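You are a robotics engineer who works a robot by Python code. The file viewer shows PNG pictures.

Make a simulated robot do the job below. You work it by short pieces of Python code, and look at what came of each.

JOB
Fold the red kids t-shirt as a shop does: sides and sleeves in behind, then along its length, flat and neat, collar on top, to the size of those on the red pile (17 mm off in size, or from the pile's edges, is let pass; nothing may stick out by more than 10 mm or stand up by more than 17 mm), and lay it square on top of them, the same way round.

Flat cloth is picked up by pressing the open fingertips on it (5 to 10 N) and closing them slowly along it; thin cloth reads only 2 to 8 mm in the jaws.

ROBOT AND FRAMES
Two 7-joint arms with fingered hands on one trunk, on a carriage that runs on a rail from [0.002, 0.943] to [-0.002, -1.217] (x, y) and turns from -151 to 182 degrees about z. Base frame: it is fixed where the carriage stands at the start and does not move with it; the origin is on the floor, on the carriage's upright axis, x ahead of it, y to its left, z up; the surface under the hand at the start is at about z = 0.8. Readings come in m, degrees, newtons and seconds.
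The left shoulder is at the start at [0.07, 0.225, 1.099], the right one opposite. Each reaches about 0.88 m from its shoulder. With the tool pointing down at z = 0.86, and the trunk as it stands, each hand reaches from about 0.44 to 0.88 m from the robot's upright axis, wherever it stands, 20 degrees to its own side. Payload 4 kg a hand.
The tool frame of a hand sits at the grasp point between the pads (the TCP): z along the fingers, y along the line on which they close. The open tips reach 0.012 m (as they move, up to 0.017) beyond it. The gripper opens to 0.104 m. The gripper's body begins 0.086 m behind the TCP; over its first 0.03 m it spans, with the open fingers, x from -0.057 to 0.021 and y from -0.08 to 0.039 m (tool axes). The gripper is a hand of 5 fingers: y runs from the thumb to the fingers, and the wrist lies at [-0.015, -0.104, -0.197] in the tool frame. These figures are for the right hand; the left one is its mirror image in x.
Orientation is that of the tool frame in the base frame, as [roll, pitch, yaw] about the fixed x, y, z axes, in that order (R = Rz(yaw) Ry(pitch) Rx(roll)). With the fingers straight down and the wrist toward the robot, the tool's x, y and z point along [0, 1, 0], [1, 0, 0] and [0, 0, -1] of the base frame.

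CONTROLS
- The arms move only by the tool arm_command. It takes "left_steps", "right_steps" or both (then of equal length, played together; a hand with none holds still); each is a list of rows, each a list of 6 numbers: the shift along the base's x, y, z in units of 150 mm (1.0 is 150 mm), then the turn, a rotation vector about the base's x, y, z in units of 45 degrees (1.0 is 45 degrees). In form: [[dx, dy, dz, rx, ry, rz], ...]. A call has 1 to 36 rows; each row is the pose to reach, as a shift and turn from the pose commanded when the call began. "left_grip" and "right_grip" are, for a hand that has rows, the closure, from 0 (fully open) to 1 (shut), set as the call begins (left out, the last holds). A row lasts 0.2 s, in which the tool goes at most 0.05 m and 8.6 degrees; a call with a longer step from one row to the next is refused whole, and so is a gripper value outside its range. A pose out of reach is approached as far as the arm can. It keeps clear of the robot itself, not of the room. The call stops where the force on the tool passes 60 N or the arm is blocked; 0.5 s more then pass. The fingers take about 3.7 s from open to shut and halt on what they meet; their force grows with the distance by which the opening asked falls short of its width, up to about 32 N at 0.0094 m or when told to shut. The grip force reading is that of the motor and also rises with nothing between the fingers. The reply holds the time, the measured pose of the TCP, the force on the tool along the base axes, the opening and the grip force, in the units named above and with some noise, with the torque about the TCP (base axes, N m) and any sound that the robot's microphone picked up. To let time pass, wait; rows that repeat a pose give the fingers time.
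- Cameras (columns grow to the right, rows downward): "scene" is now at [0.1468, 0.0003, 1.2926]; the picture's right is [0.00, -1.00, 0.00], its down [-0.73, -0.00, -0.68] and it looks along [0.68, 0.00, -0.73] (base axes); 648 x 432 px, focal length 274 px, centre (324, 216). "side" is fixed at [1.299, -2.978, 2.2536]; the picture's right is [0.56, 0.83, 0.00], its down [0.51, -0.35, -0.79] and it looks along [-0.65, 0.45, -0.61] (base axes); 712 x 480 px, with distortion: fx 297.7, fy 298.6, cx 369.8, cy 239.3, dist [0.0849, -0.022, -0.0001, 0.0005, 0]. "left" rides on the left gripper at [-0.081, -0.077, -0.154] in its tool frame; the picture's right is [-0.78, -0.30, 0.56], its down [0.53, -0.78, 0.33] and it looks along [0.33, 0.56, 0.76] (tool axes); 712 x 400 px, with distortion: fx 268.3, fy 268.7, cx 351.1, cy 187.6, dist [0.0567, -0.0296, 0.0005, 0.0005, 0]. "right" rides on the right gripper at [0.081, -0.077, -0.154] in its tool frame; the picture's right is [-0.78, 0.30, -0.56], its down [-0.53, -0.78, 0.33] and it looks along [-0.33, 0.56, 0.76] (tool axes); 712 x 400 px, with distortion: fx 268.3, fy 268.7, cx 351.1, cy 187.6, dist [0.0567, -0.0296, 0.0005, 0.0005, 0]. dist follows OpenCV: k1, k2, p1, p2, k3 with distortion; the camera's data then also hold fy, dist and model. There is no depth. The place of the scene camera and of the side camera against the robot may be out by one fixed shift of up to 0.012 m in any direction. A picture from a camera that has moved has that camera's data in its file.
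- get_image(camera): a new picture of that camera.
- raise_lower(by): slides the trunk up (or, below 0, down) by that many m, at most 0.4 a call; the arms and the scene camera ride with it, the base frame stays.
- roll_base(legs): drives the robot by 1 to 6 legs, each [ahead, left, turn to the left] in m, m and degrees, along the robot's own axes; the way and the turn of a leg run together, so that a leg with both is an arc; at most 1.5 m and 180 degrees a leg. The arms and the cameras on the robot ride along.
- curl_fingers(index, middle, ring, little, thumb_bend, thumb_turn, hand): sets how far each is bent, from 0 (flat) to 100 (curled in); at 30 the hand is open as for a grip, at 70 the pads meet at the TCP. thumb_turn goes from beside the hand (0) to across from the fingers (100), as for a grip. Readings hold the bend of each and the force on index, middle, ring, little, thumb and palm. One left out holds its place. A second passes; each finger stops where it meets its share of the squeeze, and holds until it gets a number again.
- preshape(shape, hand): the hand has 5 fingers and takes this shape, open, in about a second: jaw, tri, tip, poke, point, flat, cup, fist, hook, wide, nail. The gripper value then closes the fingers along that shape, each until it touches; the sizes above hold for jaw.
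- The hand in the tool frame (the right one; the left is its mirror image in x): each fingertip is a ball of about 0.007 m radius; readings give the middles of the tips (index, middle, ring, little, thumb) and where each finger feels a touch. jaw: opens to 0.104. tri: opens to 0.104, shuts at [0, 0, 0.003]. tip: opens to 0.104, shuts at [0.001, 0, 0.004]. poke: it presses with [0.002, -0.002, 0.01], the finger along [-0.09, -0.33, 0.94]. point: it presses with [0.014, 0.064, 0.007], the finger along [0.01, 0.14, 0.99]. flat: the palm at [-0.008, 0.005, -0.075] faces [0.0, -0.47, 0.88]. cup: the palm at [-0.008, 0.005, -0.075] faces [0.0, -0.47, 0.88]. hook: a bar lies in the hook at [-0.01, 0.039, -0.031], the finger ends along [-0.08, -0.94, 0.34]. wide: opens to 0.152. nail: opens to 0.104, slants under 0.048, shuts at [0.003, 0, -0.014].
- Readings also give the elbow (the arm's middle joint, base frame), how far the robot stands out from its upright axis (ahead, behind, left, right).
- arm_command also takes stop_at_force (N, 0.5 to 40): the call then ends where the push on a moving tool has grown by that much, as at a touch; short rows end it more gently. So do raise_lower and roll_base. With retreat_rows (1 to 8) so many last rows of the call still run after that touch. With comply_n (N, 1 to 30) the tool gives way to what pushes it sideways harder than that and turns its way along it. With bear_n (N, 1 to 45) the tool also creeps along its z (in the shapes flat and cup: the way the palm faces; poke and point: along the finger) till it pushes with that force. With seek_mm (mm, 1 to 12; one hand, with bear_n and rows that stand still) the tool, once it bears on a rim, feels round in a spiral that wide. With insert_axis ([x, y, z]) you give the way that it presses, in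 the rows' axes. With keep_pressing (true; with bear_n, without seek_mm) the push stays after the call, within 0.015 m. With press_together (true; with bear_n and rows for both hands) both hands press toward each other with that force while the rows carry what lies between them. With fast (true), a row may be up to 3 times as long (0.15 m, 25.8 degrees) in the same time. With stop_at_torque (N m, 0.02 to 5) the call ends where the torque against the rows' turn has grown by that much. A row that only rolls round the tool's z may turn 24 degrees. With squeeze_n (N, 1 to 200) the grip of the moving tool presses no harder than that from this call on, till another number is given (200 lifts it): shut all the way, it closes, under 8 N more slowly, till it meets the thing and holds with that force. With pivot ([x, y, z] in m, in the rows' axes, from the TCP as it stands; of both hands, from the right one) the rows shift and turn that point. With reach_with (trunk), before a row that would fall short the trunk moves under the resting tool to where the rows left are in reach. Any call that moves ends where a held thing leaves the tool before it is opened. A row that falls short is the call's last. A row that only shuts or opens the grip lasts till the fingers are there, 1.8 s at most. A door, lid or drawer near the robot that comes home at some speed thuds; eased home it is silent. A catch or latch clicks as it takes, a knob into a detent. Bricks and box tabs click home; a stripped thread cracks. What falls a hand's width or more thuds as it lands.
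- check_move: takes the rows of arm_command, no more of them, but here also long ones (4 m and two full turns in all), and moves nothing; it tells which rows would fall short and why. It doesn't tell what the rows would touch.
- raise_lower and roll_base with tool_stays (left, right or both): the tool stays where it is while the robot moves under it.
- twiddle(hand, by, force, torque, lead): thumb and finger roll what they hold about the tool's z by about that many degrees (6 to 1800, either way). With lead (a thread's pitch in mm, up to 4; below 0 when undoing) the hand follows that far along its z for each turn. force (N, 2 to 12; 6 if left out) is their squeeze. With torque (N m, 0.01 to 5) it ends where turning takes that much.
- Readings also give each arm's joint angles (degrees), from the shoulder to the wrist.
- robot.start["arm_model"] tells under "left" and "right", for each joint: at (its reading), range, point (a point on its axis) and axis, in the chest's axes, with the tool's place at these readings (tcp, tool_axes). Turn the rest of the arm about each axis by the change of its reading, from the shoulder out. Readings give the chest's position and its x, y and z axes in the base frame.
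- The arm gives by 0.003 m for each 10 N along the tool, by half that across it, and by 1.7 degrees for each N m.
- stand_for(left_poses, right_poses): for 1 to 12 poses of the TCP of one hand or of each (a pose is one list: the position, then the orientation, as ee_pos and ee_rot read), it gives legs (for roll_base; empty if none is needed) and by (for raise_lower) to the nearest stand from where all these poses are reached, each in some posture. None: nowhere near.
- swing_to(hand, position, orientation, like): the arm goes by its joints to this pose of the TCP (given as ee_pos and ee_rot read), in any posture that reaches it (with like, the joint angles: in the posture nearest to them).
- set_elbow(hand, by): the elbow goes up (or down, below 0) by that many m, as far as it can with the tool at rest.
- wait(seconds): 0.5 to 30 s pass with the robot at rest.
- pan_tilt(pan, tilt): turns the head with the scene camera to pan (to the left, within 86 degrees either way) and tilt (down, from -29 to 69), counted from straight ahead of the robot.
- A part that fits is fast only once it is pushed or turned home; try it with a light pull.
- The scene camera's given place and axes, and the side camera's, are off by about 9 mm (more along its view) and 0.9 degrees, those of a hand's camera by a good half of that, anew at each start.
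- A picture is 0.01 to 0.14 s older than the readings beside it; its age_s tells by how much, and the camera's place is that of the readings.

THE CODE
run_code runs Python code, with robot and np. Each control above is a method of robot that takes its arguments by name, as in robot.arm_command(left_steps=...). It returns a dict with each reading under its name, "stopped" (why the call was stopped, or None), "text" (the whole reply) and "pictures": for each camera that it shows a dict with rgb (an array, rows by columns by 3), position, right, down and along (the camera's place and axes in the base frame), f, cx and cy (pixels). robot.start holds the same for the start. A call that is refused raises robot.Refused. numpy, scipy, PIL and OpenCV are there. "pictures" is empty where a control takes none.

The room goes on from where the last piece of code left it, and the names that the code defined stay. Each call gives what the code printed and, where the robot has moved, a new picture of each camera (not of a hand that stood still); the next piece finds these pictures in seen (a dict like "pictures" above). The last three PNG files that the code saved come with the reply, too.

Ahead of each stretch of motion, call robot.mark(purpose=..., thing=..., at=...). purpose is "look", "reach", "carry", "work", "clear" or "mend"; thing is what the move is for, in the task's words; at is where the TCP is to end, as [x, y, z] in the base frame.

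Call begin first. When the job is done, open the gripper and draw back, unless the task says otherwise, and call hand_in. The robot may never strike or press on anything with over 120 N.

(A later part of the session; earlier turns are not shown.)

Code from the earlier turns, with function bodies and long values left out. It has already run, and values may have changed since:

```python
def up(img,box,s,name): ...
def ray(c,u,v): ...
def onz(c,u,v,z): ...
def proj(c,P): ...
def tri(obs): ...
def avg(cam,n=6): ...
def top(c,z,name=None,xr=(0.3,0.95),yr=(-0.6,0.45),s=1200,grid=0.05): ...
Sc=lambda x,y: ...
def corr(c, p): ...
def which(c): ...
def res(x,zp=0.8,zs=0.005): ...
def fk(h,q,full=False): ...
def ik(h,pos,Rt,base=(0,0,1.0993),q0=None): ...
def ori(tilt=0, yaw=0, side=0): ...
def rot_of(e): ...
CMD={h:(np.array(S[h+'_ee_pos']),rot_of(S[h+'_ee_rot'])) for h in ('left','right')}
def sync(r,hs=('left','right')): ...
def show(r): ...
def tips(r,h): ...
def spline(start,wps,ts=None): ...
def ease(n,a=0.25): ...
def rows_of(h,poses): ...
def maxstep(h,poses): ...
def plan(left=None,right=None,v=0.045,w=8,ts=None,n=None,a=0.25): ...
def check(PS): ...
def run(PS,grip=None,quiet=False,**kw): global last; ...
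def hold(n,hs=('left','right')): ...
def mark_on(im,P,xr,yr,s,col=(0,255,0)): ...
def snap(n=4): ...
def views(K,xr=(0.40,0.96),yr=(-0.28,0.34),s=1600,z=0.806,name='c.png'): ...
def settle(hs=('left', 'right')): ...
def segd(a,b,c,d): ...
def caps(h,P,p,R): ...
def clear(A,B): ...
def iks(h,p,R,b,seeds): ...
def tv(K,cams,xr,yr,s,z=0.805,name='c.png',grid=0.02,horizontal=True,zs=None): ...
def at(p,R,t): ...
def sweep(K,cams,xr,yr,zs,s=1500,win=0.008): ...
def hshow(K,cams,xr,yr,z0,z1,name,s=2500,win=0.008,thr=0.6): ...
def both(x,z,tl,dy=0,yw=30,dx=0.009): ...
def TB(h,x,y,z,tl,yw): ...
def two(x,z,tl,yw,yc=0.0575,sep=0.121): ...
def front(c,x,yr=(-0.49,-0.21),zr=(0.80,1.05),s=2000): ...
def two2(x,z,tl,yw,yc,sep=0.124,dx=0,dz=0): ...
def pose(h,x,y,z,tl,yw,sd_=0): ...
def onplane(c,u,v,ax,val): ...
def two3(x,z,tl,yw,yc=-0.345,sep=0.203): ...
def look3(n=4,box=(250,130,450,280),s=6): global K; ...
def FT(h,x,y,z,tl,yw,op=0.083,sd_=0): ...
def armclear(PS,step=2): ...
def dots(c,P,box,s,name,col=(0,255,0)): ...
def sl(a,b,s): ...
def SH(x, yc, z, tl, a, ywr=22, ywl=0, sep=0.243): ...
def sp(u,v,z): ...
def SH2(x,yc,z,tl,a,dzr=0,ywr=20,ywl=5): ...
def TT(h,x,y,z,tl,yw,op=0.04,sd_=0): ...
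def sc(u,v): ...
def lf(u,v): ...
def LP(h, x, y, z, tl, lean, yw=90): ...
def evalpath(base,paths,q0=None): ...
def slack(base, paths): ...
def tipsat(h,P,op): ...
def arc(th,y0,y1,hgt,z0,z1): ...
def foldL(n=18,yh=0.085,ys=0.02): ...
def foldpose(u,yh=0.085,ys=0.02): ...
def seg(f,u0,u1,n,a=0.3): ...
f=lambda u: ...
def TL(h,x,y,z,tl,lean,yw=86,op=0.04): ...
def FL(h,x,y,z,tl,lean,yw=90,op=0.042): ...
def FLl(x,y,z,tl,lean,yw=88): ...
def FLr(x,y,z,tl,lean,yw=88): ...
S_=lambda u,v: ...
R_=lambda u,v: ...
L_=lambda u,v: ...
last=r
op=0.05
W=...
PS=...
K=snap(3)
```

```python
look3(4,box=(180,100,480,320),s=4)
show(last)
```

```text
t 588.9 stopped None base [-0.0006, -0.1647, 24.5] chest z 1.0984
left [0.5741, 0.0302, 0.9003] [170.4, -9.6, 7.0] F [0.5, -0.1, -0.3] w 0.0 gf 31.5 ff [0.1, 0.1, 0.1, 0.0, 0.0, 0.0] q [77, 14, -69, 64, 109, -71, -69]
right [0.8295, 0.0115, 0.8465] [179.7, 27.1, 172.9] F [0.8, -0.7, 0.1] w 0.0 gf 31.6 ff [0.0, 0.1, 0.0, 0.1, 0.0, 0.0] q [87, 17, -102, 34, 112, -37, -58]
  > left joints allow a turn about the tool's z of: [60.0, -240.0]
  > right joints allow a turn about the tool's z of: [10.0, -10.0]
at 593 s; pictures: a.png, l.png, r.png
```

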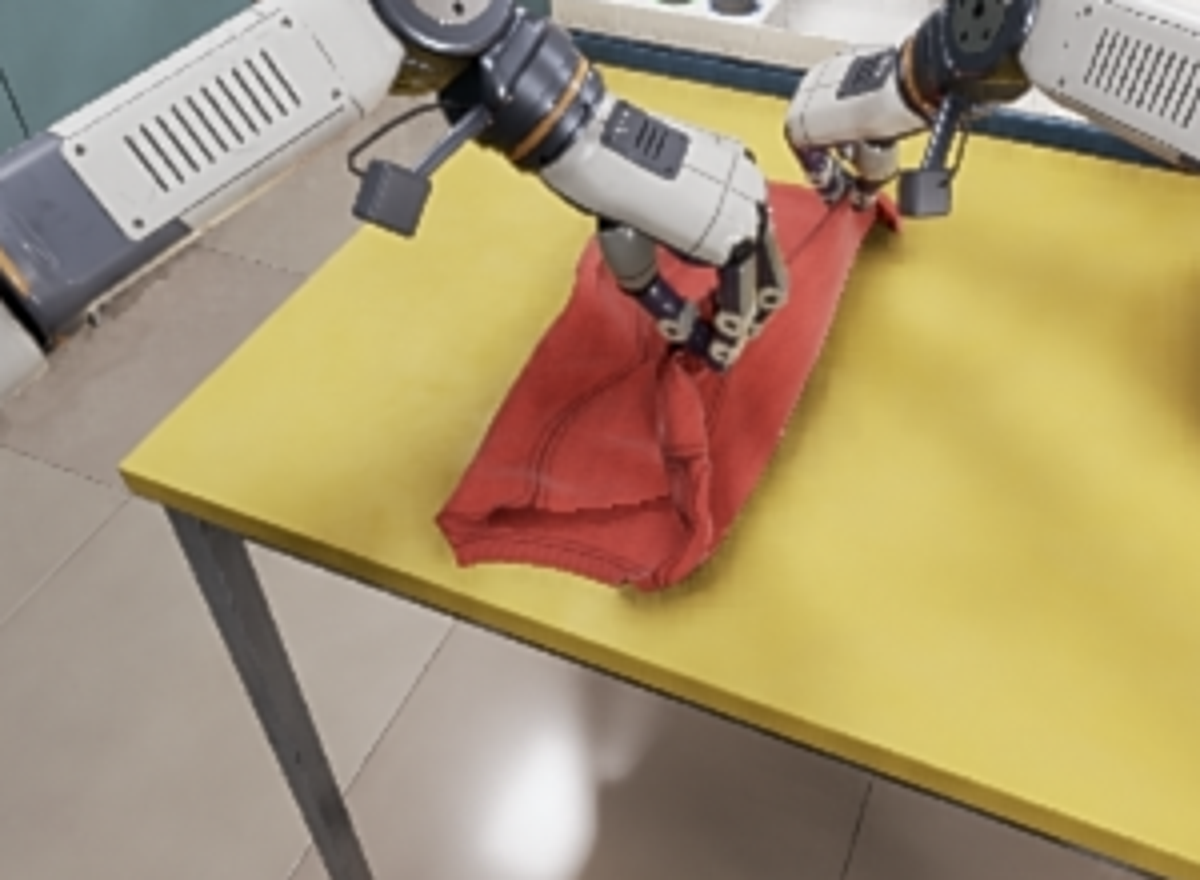

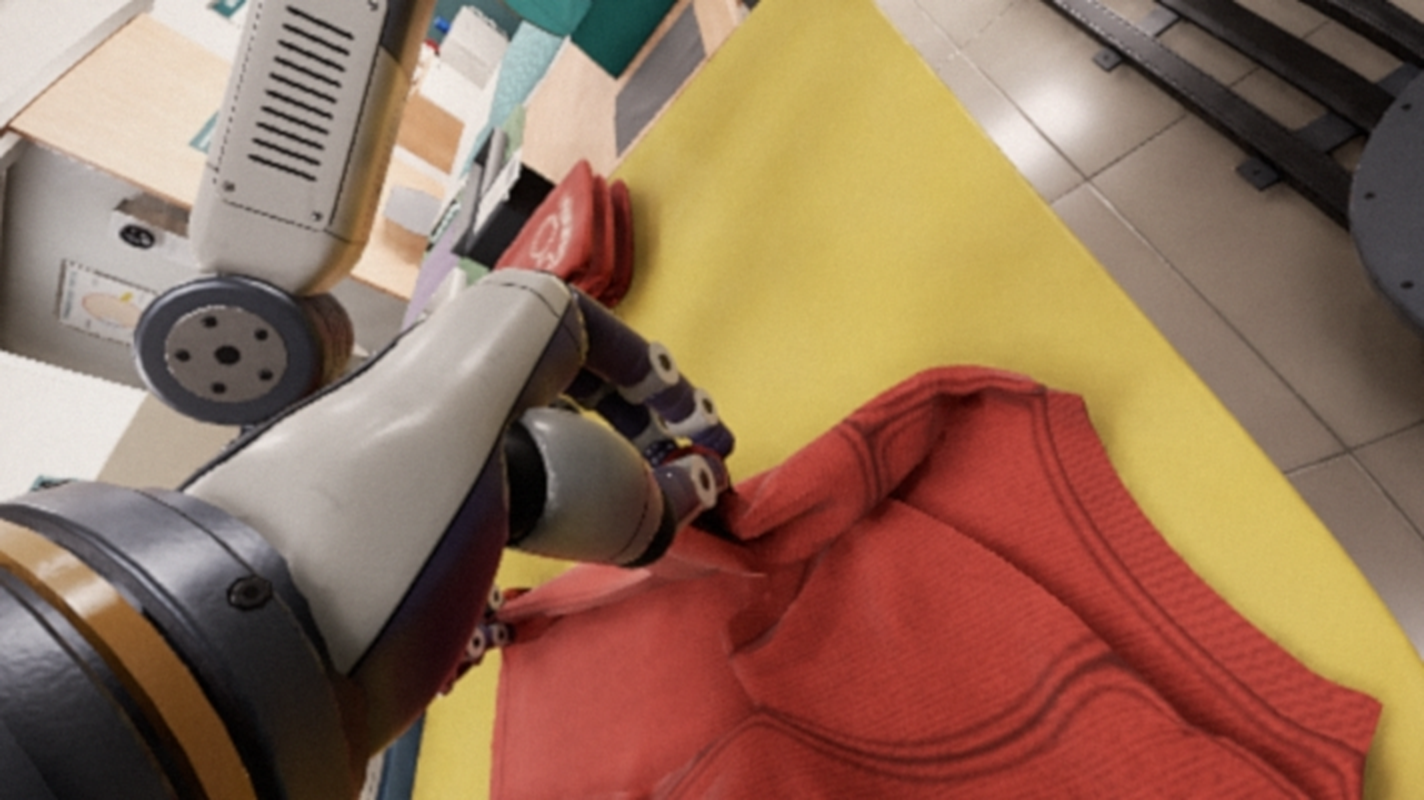

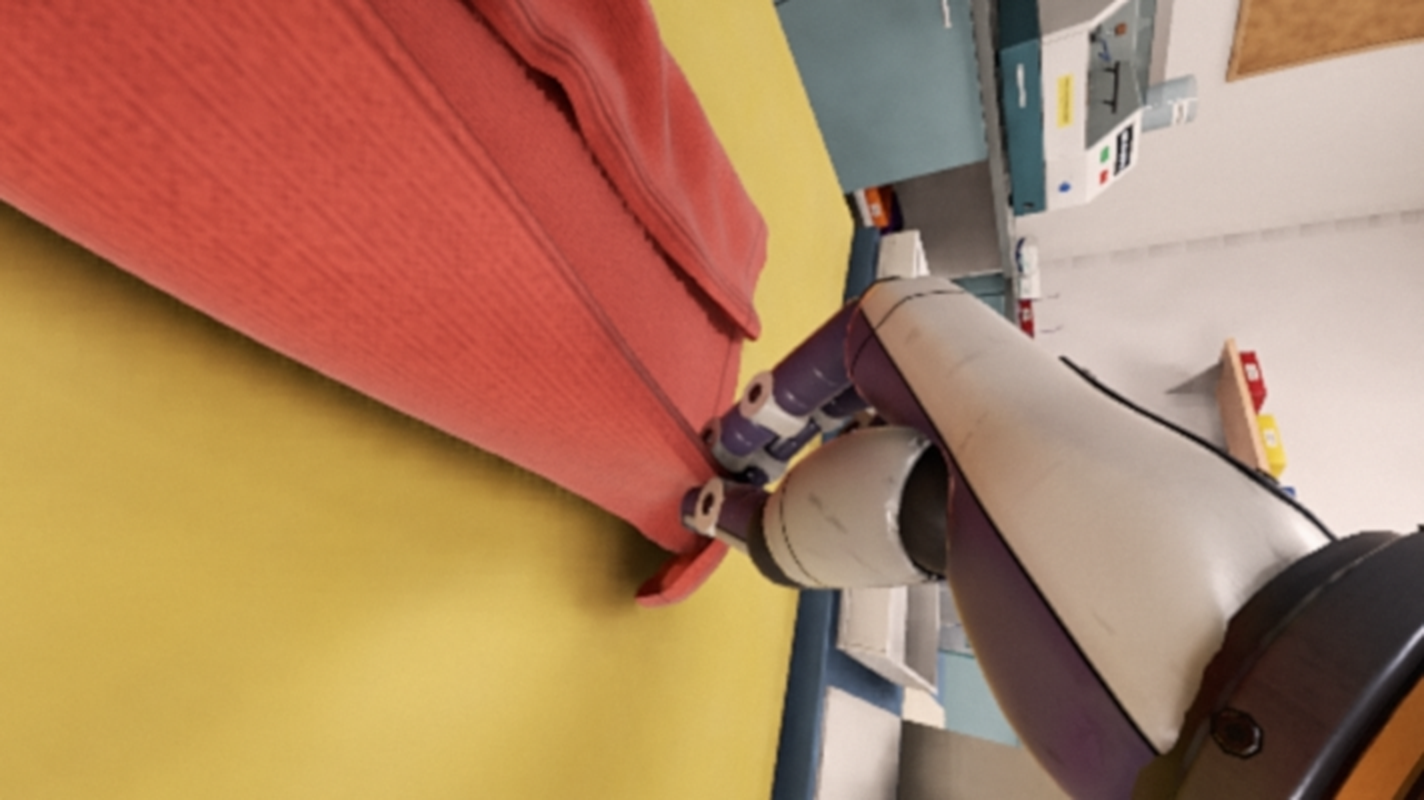

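```python
L1=LP('left',0.574,0.052,0.886,13,10,83); L2=LP('left',0.574,0.074,0.858,17,10,83)
R1=LP('right',0.828,0.026,0.841,-2,28,82); R2=LP('right',0.826,0.038,0.834,-5,29,81)
PS=plan(left=[L1,L2],right=[R1,R2],v=0.012)
check(PS)
robot.mark(purpose='work',thing='right side and sleeve of the red t-shirt',at=[0.574,0.074,0.858])
r=run(PS)
look3(4,box=(180,100,480,320),s=4)
```

```text
7 rows: every row is in reach
left fingertips at the last pose, as now bent (base frame): [[0.569, 0.065, 0.853], [0.587, 0.068, 0.858], [0.602, 0.077, 0.862], [0.613, 0.08, 0.876], [0.574, 0.076, 0.855]]
right fingertips at the last pose, as now bent (base frame): [[0.823, 0.042, 0.826], [0.837, 0.036, 0.837], [0.85, 0.032, 0.848], [0.857, 0.036, 0.866], [0.826, 0.029, 0.831]]
t 595.1 stopped None base [-0.0006, -0.1647, 24.5] chest z 1.0984
left [0.5739, 0.0745, 0.8564] [163.1, -10.1, 7.0] F [0.2, 0.2, -0.1] w 0.0 gf 31.6 ff [0.1, 0.0, 0.1, 0.1, 0.1, 0.1] q [70, 16, -64, 57, 113, -74, -83]
right [0.8262, 0.0378, 0.834] [-175.3, 29.1, 171.1] F [0.8, -0.6, 0.1] w 0.0 gf 31.3 ff [0.0, 0.1, 0.0, 0.0, 0.1, 0.0] q [87, 8, -106, 26, 106, -38, -50]
  > left joints allow a turn about the tool's z of: [40.0, -250.0]
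  > right joints allow a turn about the tool's z of: [0.0, 0.0]
at 598 s; pictures: scene, right, left, side, a.png, l.png, r.png
```

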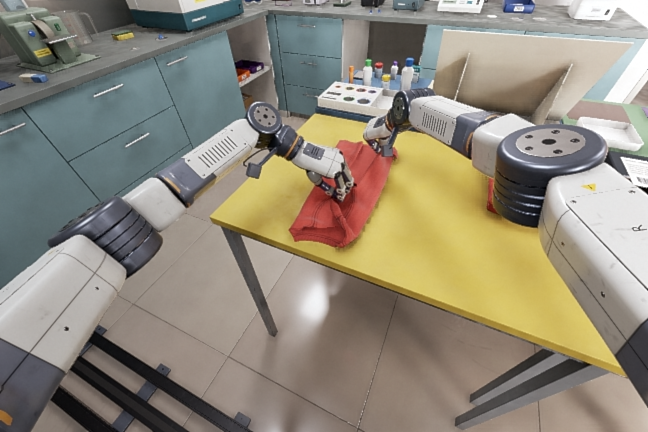

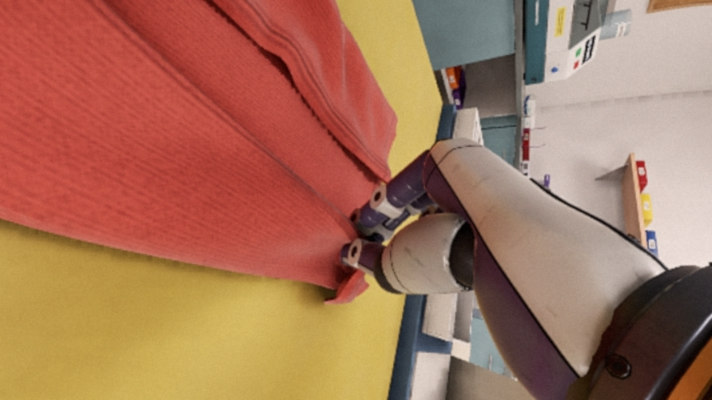

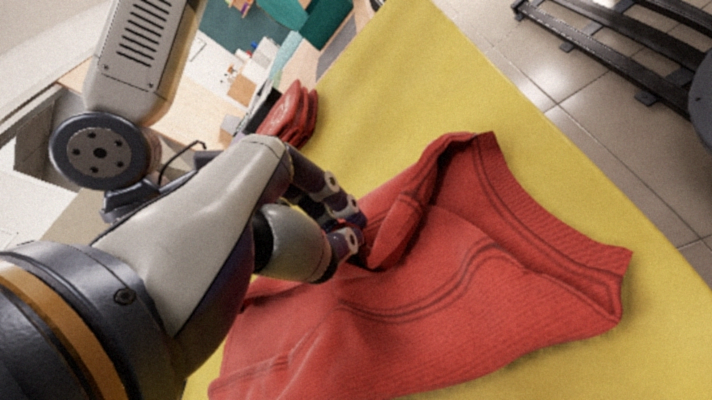

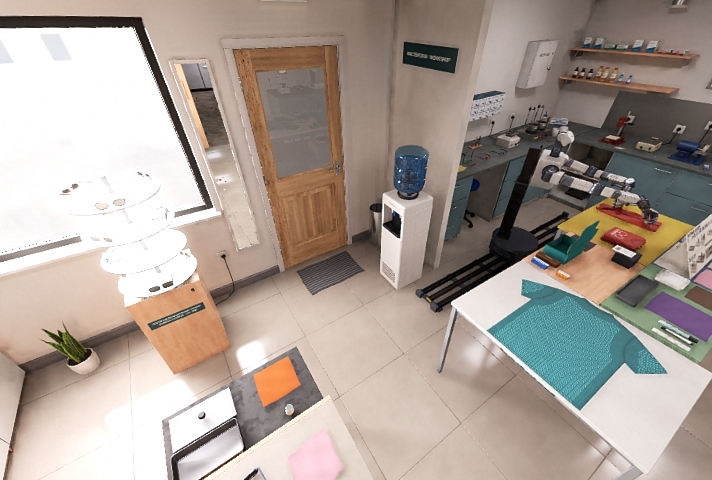

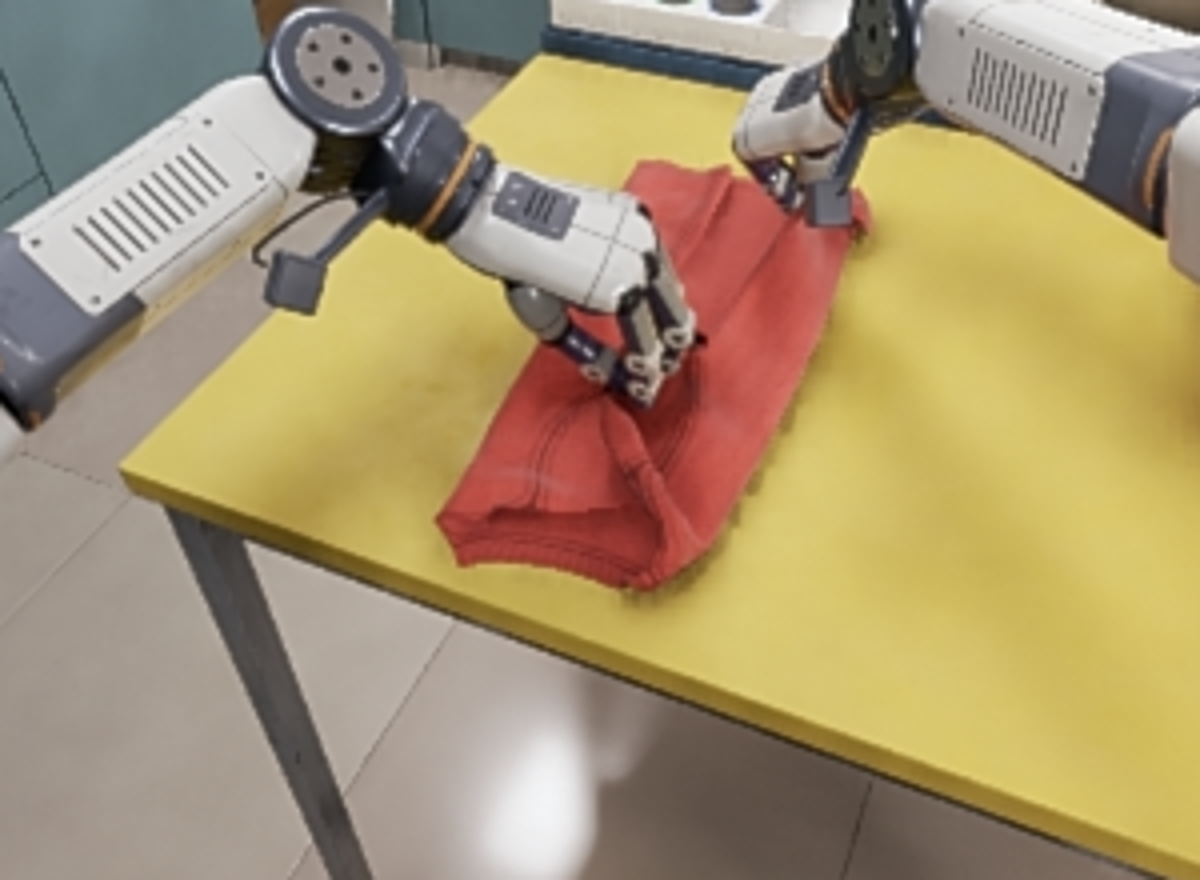

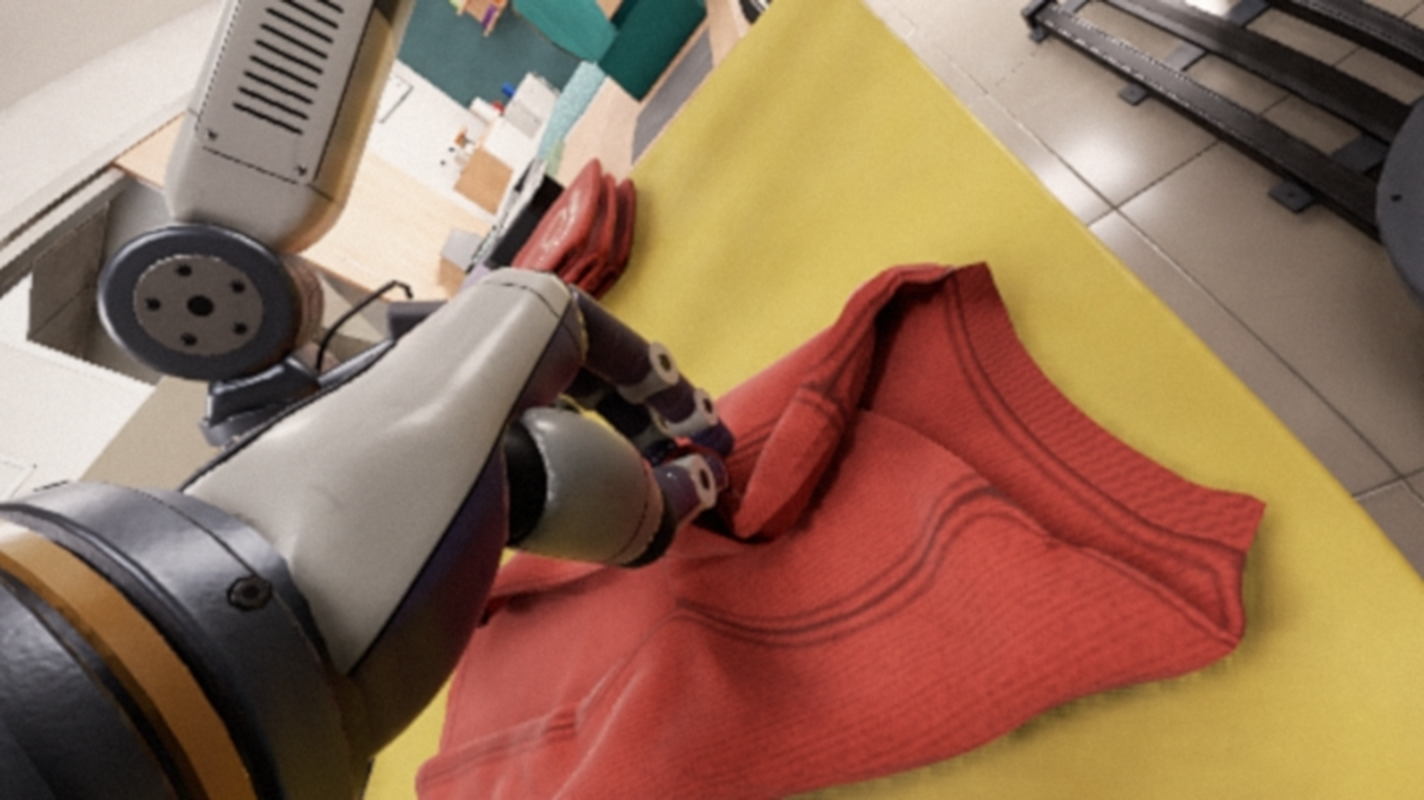

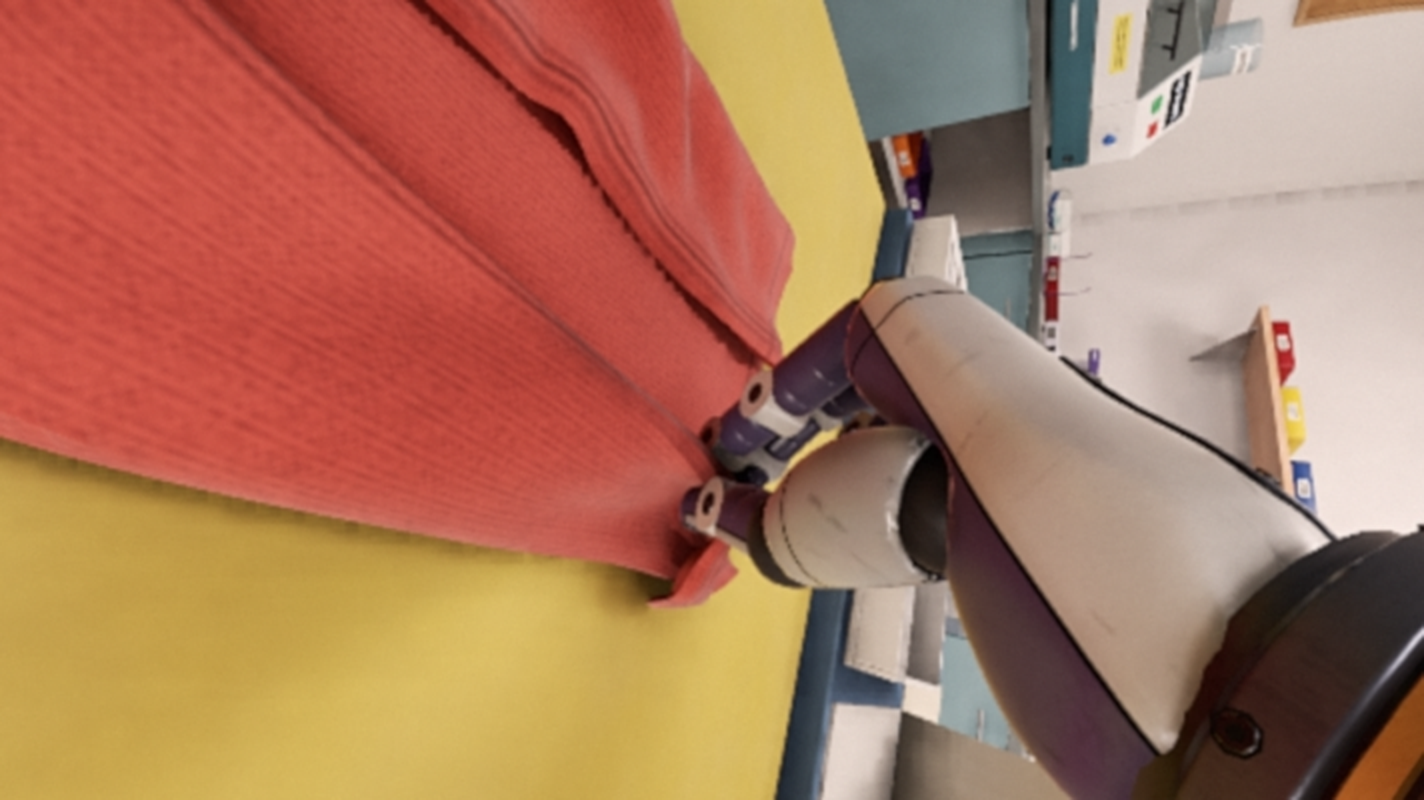

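```python
tv(K,['scene','left','right'],(0.42,0.92),(-0.08,0.22),1800,z=0.812,name='c.png')
```

```text
at 598 s; pictures: c.png
```

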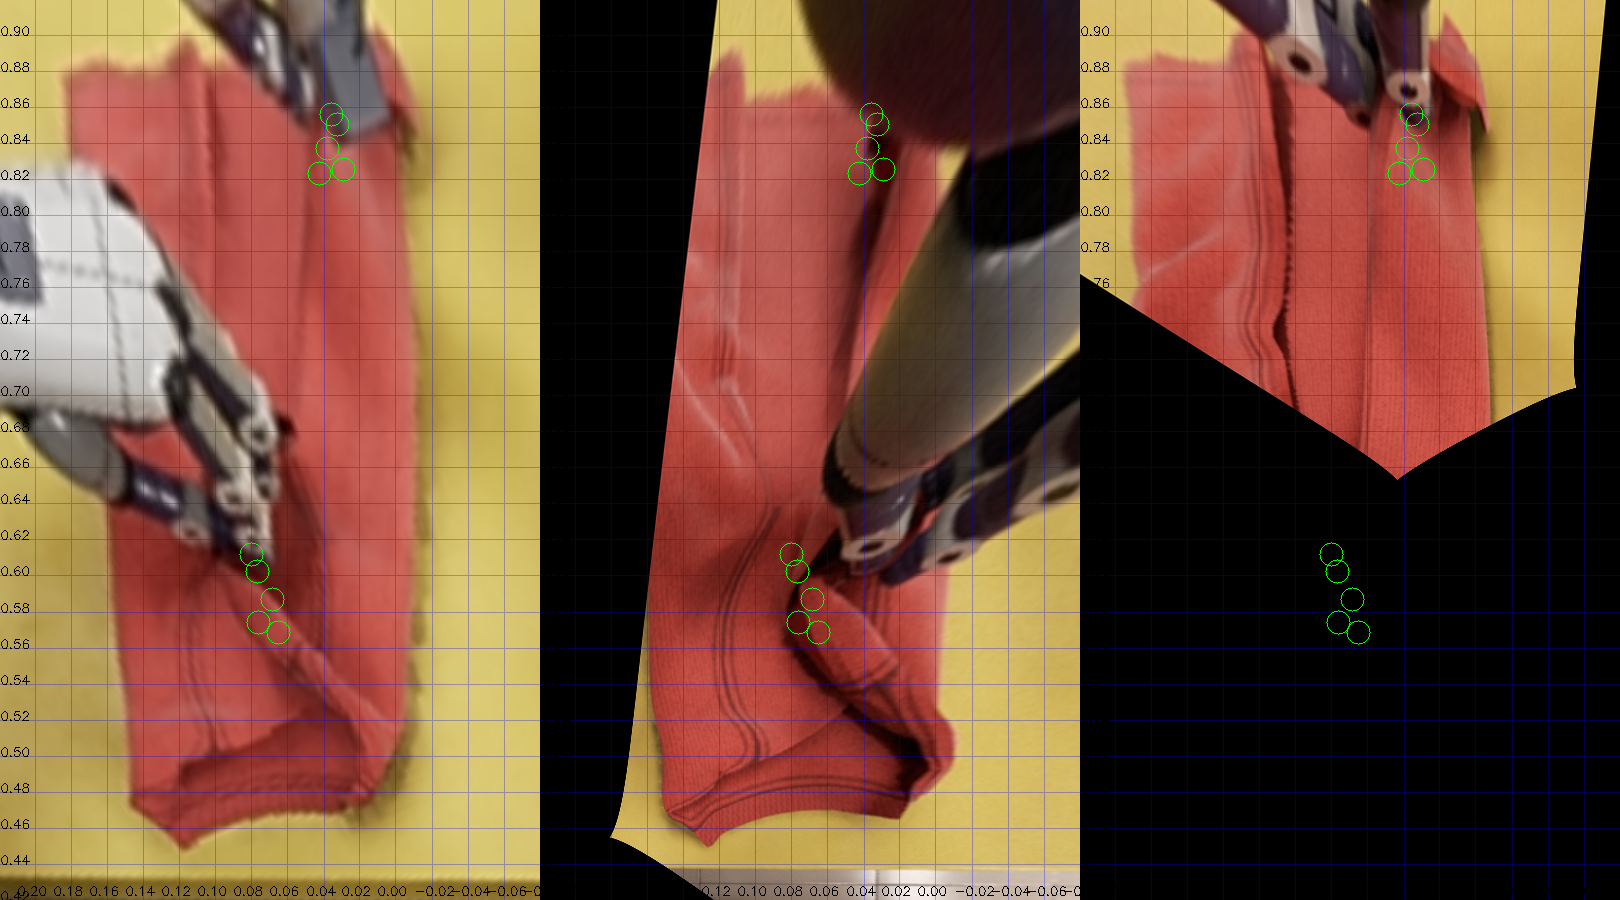

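```python
L1=LP('left',0.571,0.092,0.850,21,10,83); L2=LP('left',0.568,0.108,0.840,25,10,83)
PS=plan(left=[L1,L2],v=0.012)
check(PS)
r=run(PS)
look3(4,box=(180,100,480,320),s=4)
tv(K,['scene','left'],(0.42,0.92),(-0.08,0.22),1800,z=0.812,name='r.png')
```

```text
5 rows: every row is in reach
left fingertips at the last pose, as now bent (base frame): [[0.563, 0.098, 0.836], [0.581, 0.102, 0.841], [0.595, 0.111, 0.844], [0.607, 0.116, 0.857], [0.568, 0.11, 0.837]]
t 603.4 stopped None base [-0.0006, -0.1647, 24.5] chest z 1.0972
left [0.5675, 0.1081, 0.8383] [155.3, -10.1, 6.7] F [0.6, 0.3, 0.1] w 0.0 gf 31.9 ff [0.1, 0.0, 0.0, 0.0, 0.0, 0.1] q [68, 17, -61, 48, 121, -79, -94]
right [0.8263, 0.0376, 0.8338] [-175.3, 29.1, 171.1] F [0.9, -0.7, 0.2] w 0.0 gf 31.9 ff [0.1, 0.0, 0.0, 0.0, 0.1, 0.0] q [87, 8, -106, 26, 106, -38, -50]
  > left joints allow a turn about the tool's z of: [30.0, -60.0]
at 606 s; pictures: scene, left, side, a.png, l.png, r.png
```

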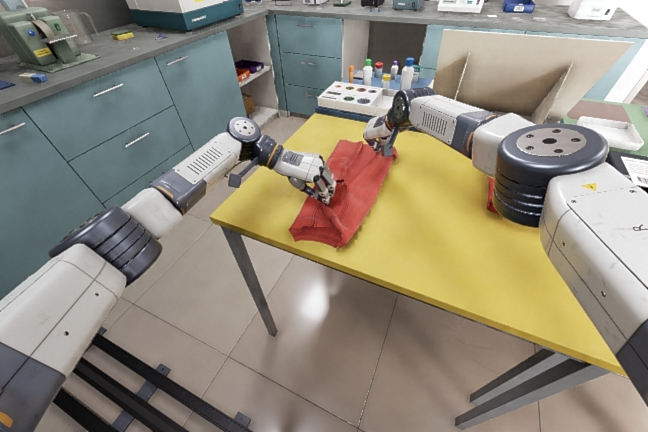

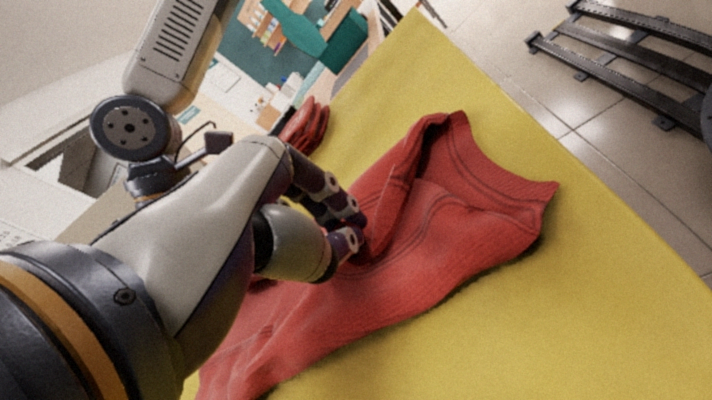

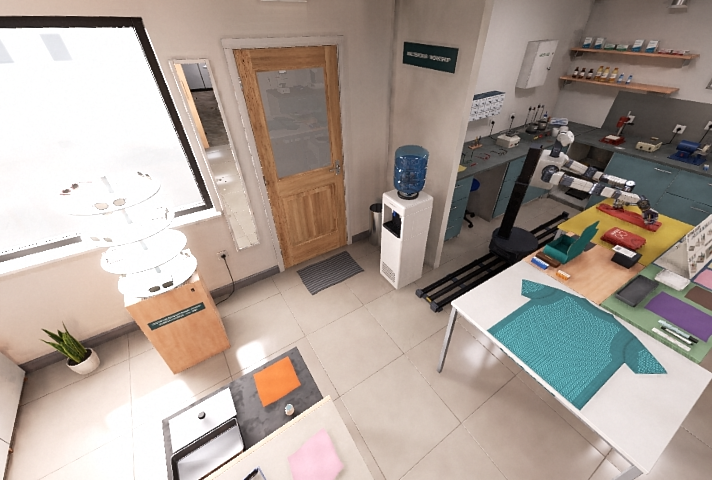

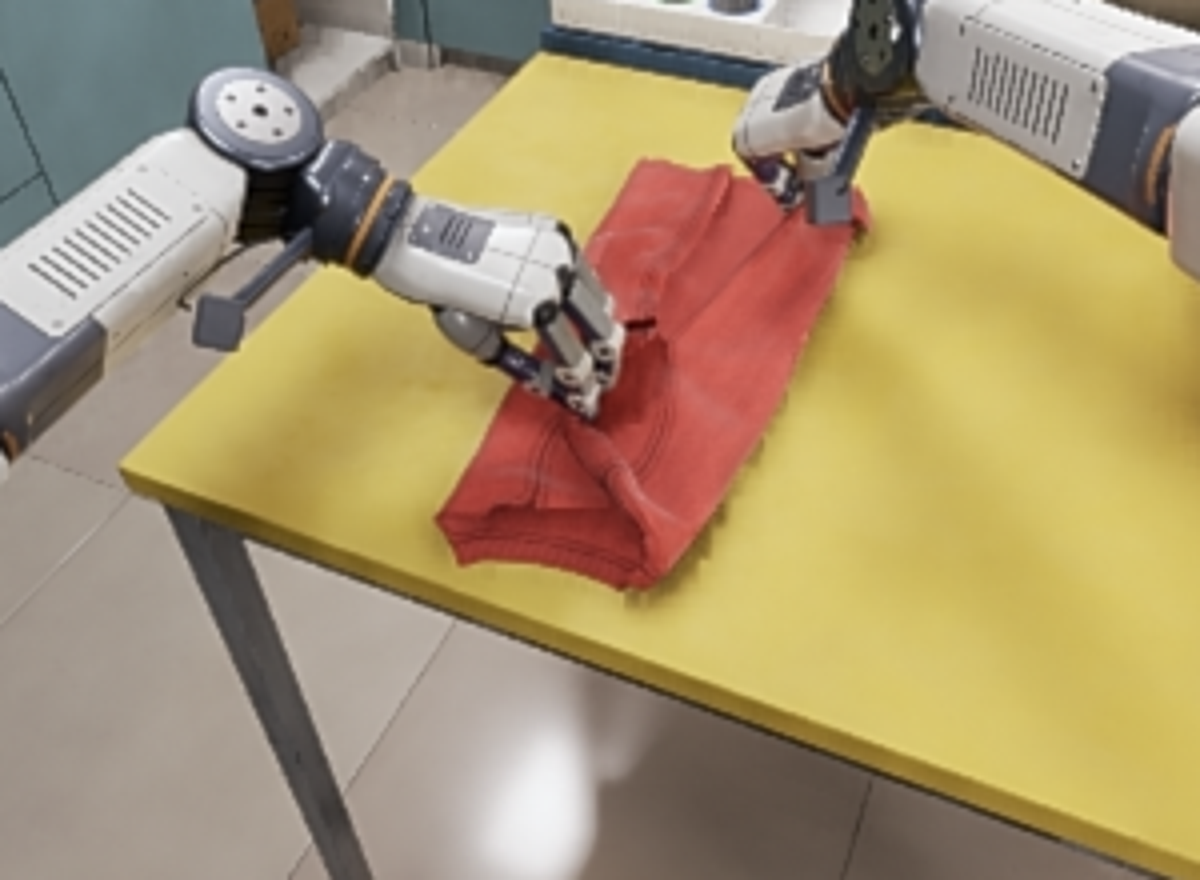

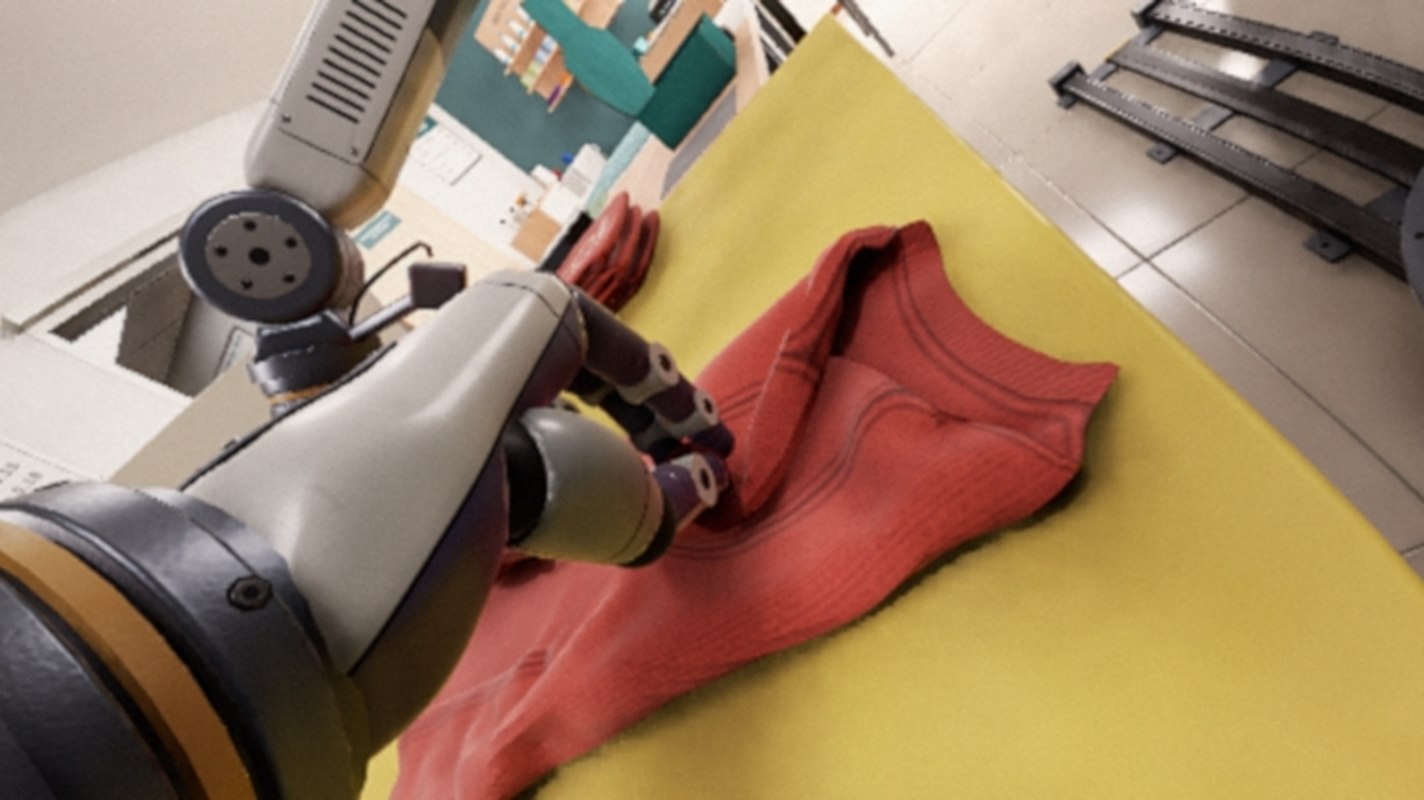

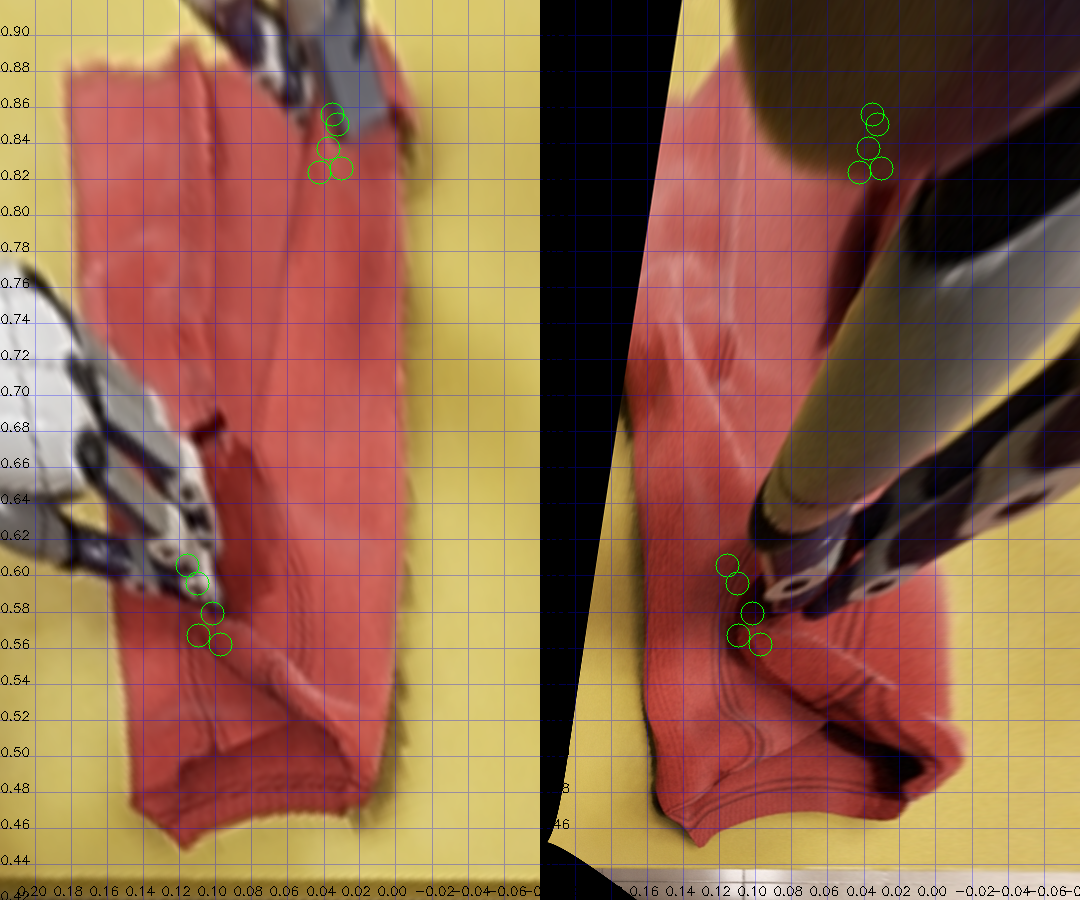

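```python
op=0.035
A=FL('left',0.580,0.108,0.834,15,8,83,op); B=FL('left',0.584,0.126,0.827,6,6,83,op); C=FL('left',0.586,0.145,0.826,2,6,83,op)
for P in (A,B,C): print(np.round(P[0],3),np.round(tipsat('left',P,op),3).tolist())
PS=plan(left=[A,B,C],n=8,a=0.2)
check(PS)
for i,P in enumerate(PS['left']):
    o=min(op,0.028*0.2*(i+1)); print(i,round(o,3),np.round(tipsat('left',P,o)[[0,2,3]],3).tolist())
```

```text
[0.575 0.133 0.831] [[0.572, 0.106, 0.833], [0.588, 0.109, 0.835], [0.604, 0.112, 0.842], [0.573, 0.157, 0.822]]
[0.578 0.151 0.828] [[0.576, 0.124, 0.826], [0.592, 0.127, 0.828], [0.609, 0.129, 0.834], [0.576, 0.176, 0.822]]
[0.58  0.17  0.829] [[0.578, 0.143, 0.825], [0.594, 0.146, 0.827], [0.611, 0.148, 0.833], [0.577, 0.195, 0.825]]
8 rows: every row is in reach
left fingertips at the last pose, as now bent (base frame): [[0.575, 0.161, 0.822], [0.592, 0.164, 0.826], [0.608, 0.172, 0.83], [0.621, 0.173, 0.844], [0.579, 0.172, 0.826]]
0 0.006 [[0.565, 0.1, 0.838], [0.597, 0.105, 0.847], [0.569, 0.121, 0.831]]
1 0.011 [[0.567, 0.106, 0.835], [0.6, 0.111, 0.844], [0.571, 0.132, 0.827]]
2 0.017 [[0.57, 0.111, 0.832], [0.603, 0.116, 0.841], [0.573, 0.143, 0.825]]
3 0.022 [[0.572, 0.116, 0.83], [0.605, 0.12, 0.839], [0.574, 0.154, 0.823]]
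4 0.028 [[0.574, 0.118, 0.828], [0.607, 0.123, 0.836], [0.575, 0.162, 0.822]]
5 0.034 [[0.575, 0.123, 0.827], [0.608, 0.127, 0.834], [0.576, 0.173, 0.822]]
6 0.035 [[0.577, 0.135, 0.825], [0.61, 0.14, 0.833], [0.577, 0.187, 0.824]]
7 0.035 [[0.578, 0.143, 0.825], [0.611, 0.148, 0.833], [0.577, 0.195, 0.825]]
at 606 s; pictures: scene, side
```

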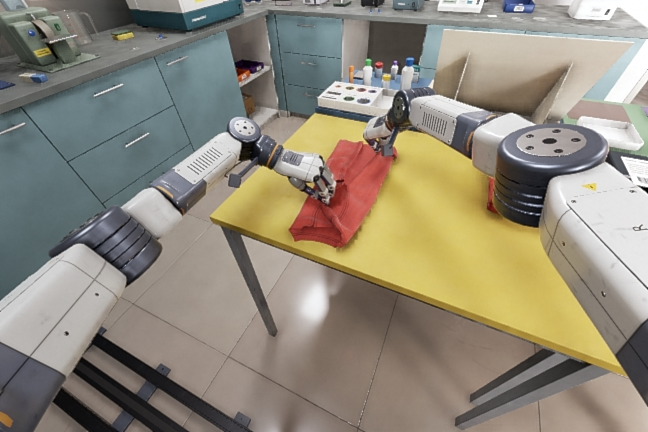

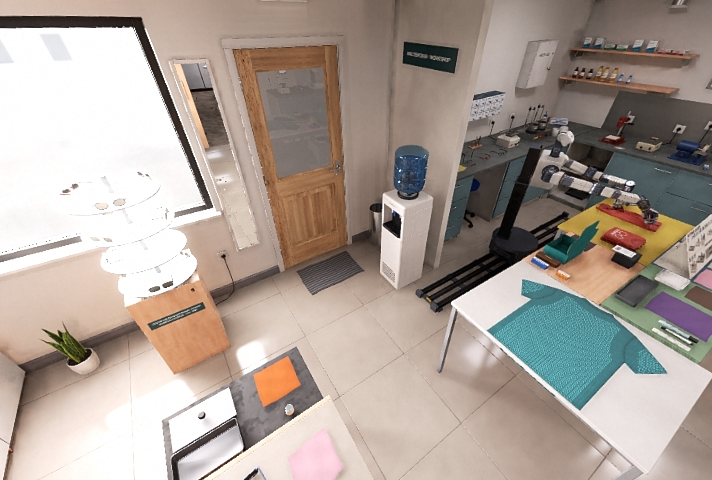

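```python
A0=FL('left',0.579,0.098,0.838,18,9,83,0.012)
A=FL('left',0.580,0.105,0.834,9,8,83,0.028); B=FL('left',0.584,0.124,0.829,2,6,83,op); C=FL('left',0.586,0.143,0.829,0,6,83,op)
PS=plan(left=[A0,A,B,C],n=9,a=0.2,ts=None)
for i,P in enumerate(PS['left']):
    o=min(op,0.028*0.2*(i+1)); print(i,round(o,3),np.round(tipsat('left',P,o)[[0,2,3]],3).tolist())
r=run(PS,grip=0.66)
look3(4,box=(180,100,480,320),s=4)
tv(K,['scene','left'],(0.42,0.92),(-0.08,0.22),1800,z=0.812,name='r.png')
```

```text
0 0.006 [[0.565, 0.096, 0.839], [0.598, 0.102, 0.848], [0.57, 0.117, 0.832]]
1 0.011 [[0.57, 0.095, 0.838], [0.602, 0.101, 0.847], [0.574, 0.122, 0.831]]
2 0.017 [[0.571, 0.095, 0.837], [0.604, 0.1, 0.846], [0.574, 0.128, 0.829]]
3 0.022 [[0.571, 0.097, 0.835], [0.604, 0.102, 0.844], [0.574, 0.135, 0.828]]
4 0.028 [[0.572, 0.101, 0.834], [0.604, 0.106, 0.842], [0.573, 0.145, 0.828]]
5 0.034 [[0.573, 0.107, 0.831], [0.606, 0.111, 0.84], [0.573, 0.156, 0.828]]
6 0.035 [[0.575, 0.117, 0.829], [0.608, 0.121, 0.836], [0.575, 0.168, 0.828]]
7 0.035 [[0.577, 0.133, 0.828], [0.61, 0.137, 0.835], [0.576, 0.184, 0.829]]
8 0.035 [[0.578, 0.141, 0.828], [0.611, 0.146, 0.836], [0.577, 0.193, 0.83]]
t 608.6 stopped None base [-0.0006, -0.1647, 24.5] chest z 1.0973
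left [0.5798, 0.1672, 0.8317] [-179.5, -5.9, 6.9] F [0.2, -0.2, -0.1] w 0.0354 gf 0.1 ff [0.0, 0.0, 0.0, 0.0, 0.0, 0.0] q [77, 14, -71, 43, 106, -81, -85]
right [0.8263, 0.0375, 0.834] [-175.3, 29.1, 171.1] F [0.8, -0.6, 0.0] w 0.0 gf 32.1 ff [0.1, 0.0, 0.0, 0.0, 0.1, 0.0] q [87, 8, -106, 26, 106, -38, -50]
  > left joints allow a turn about the tool's z of: [20.0, -220.0]
at 612 s; pictures: scene, left, side, a.png, l.png, r.png
```

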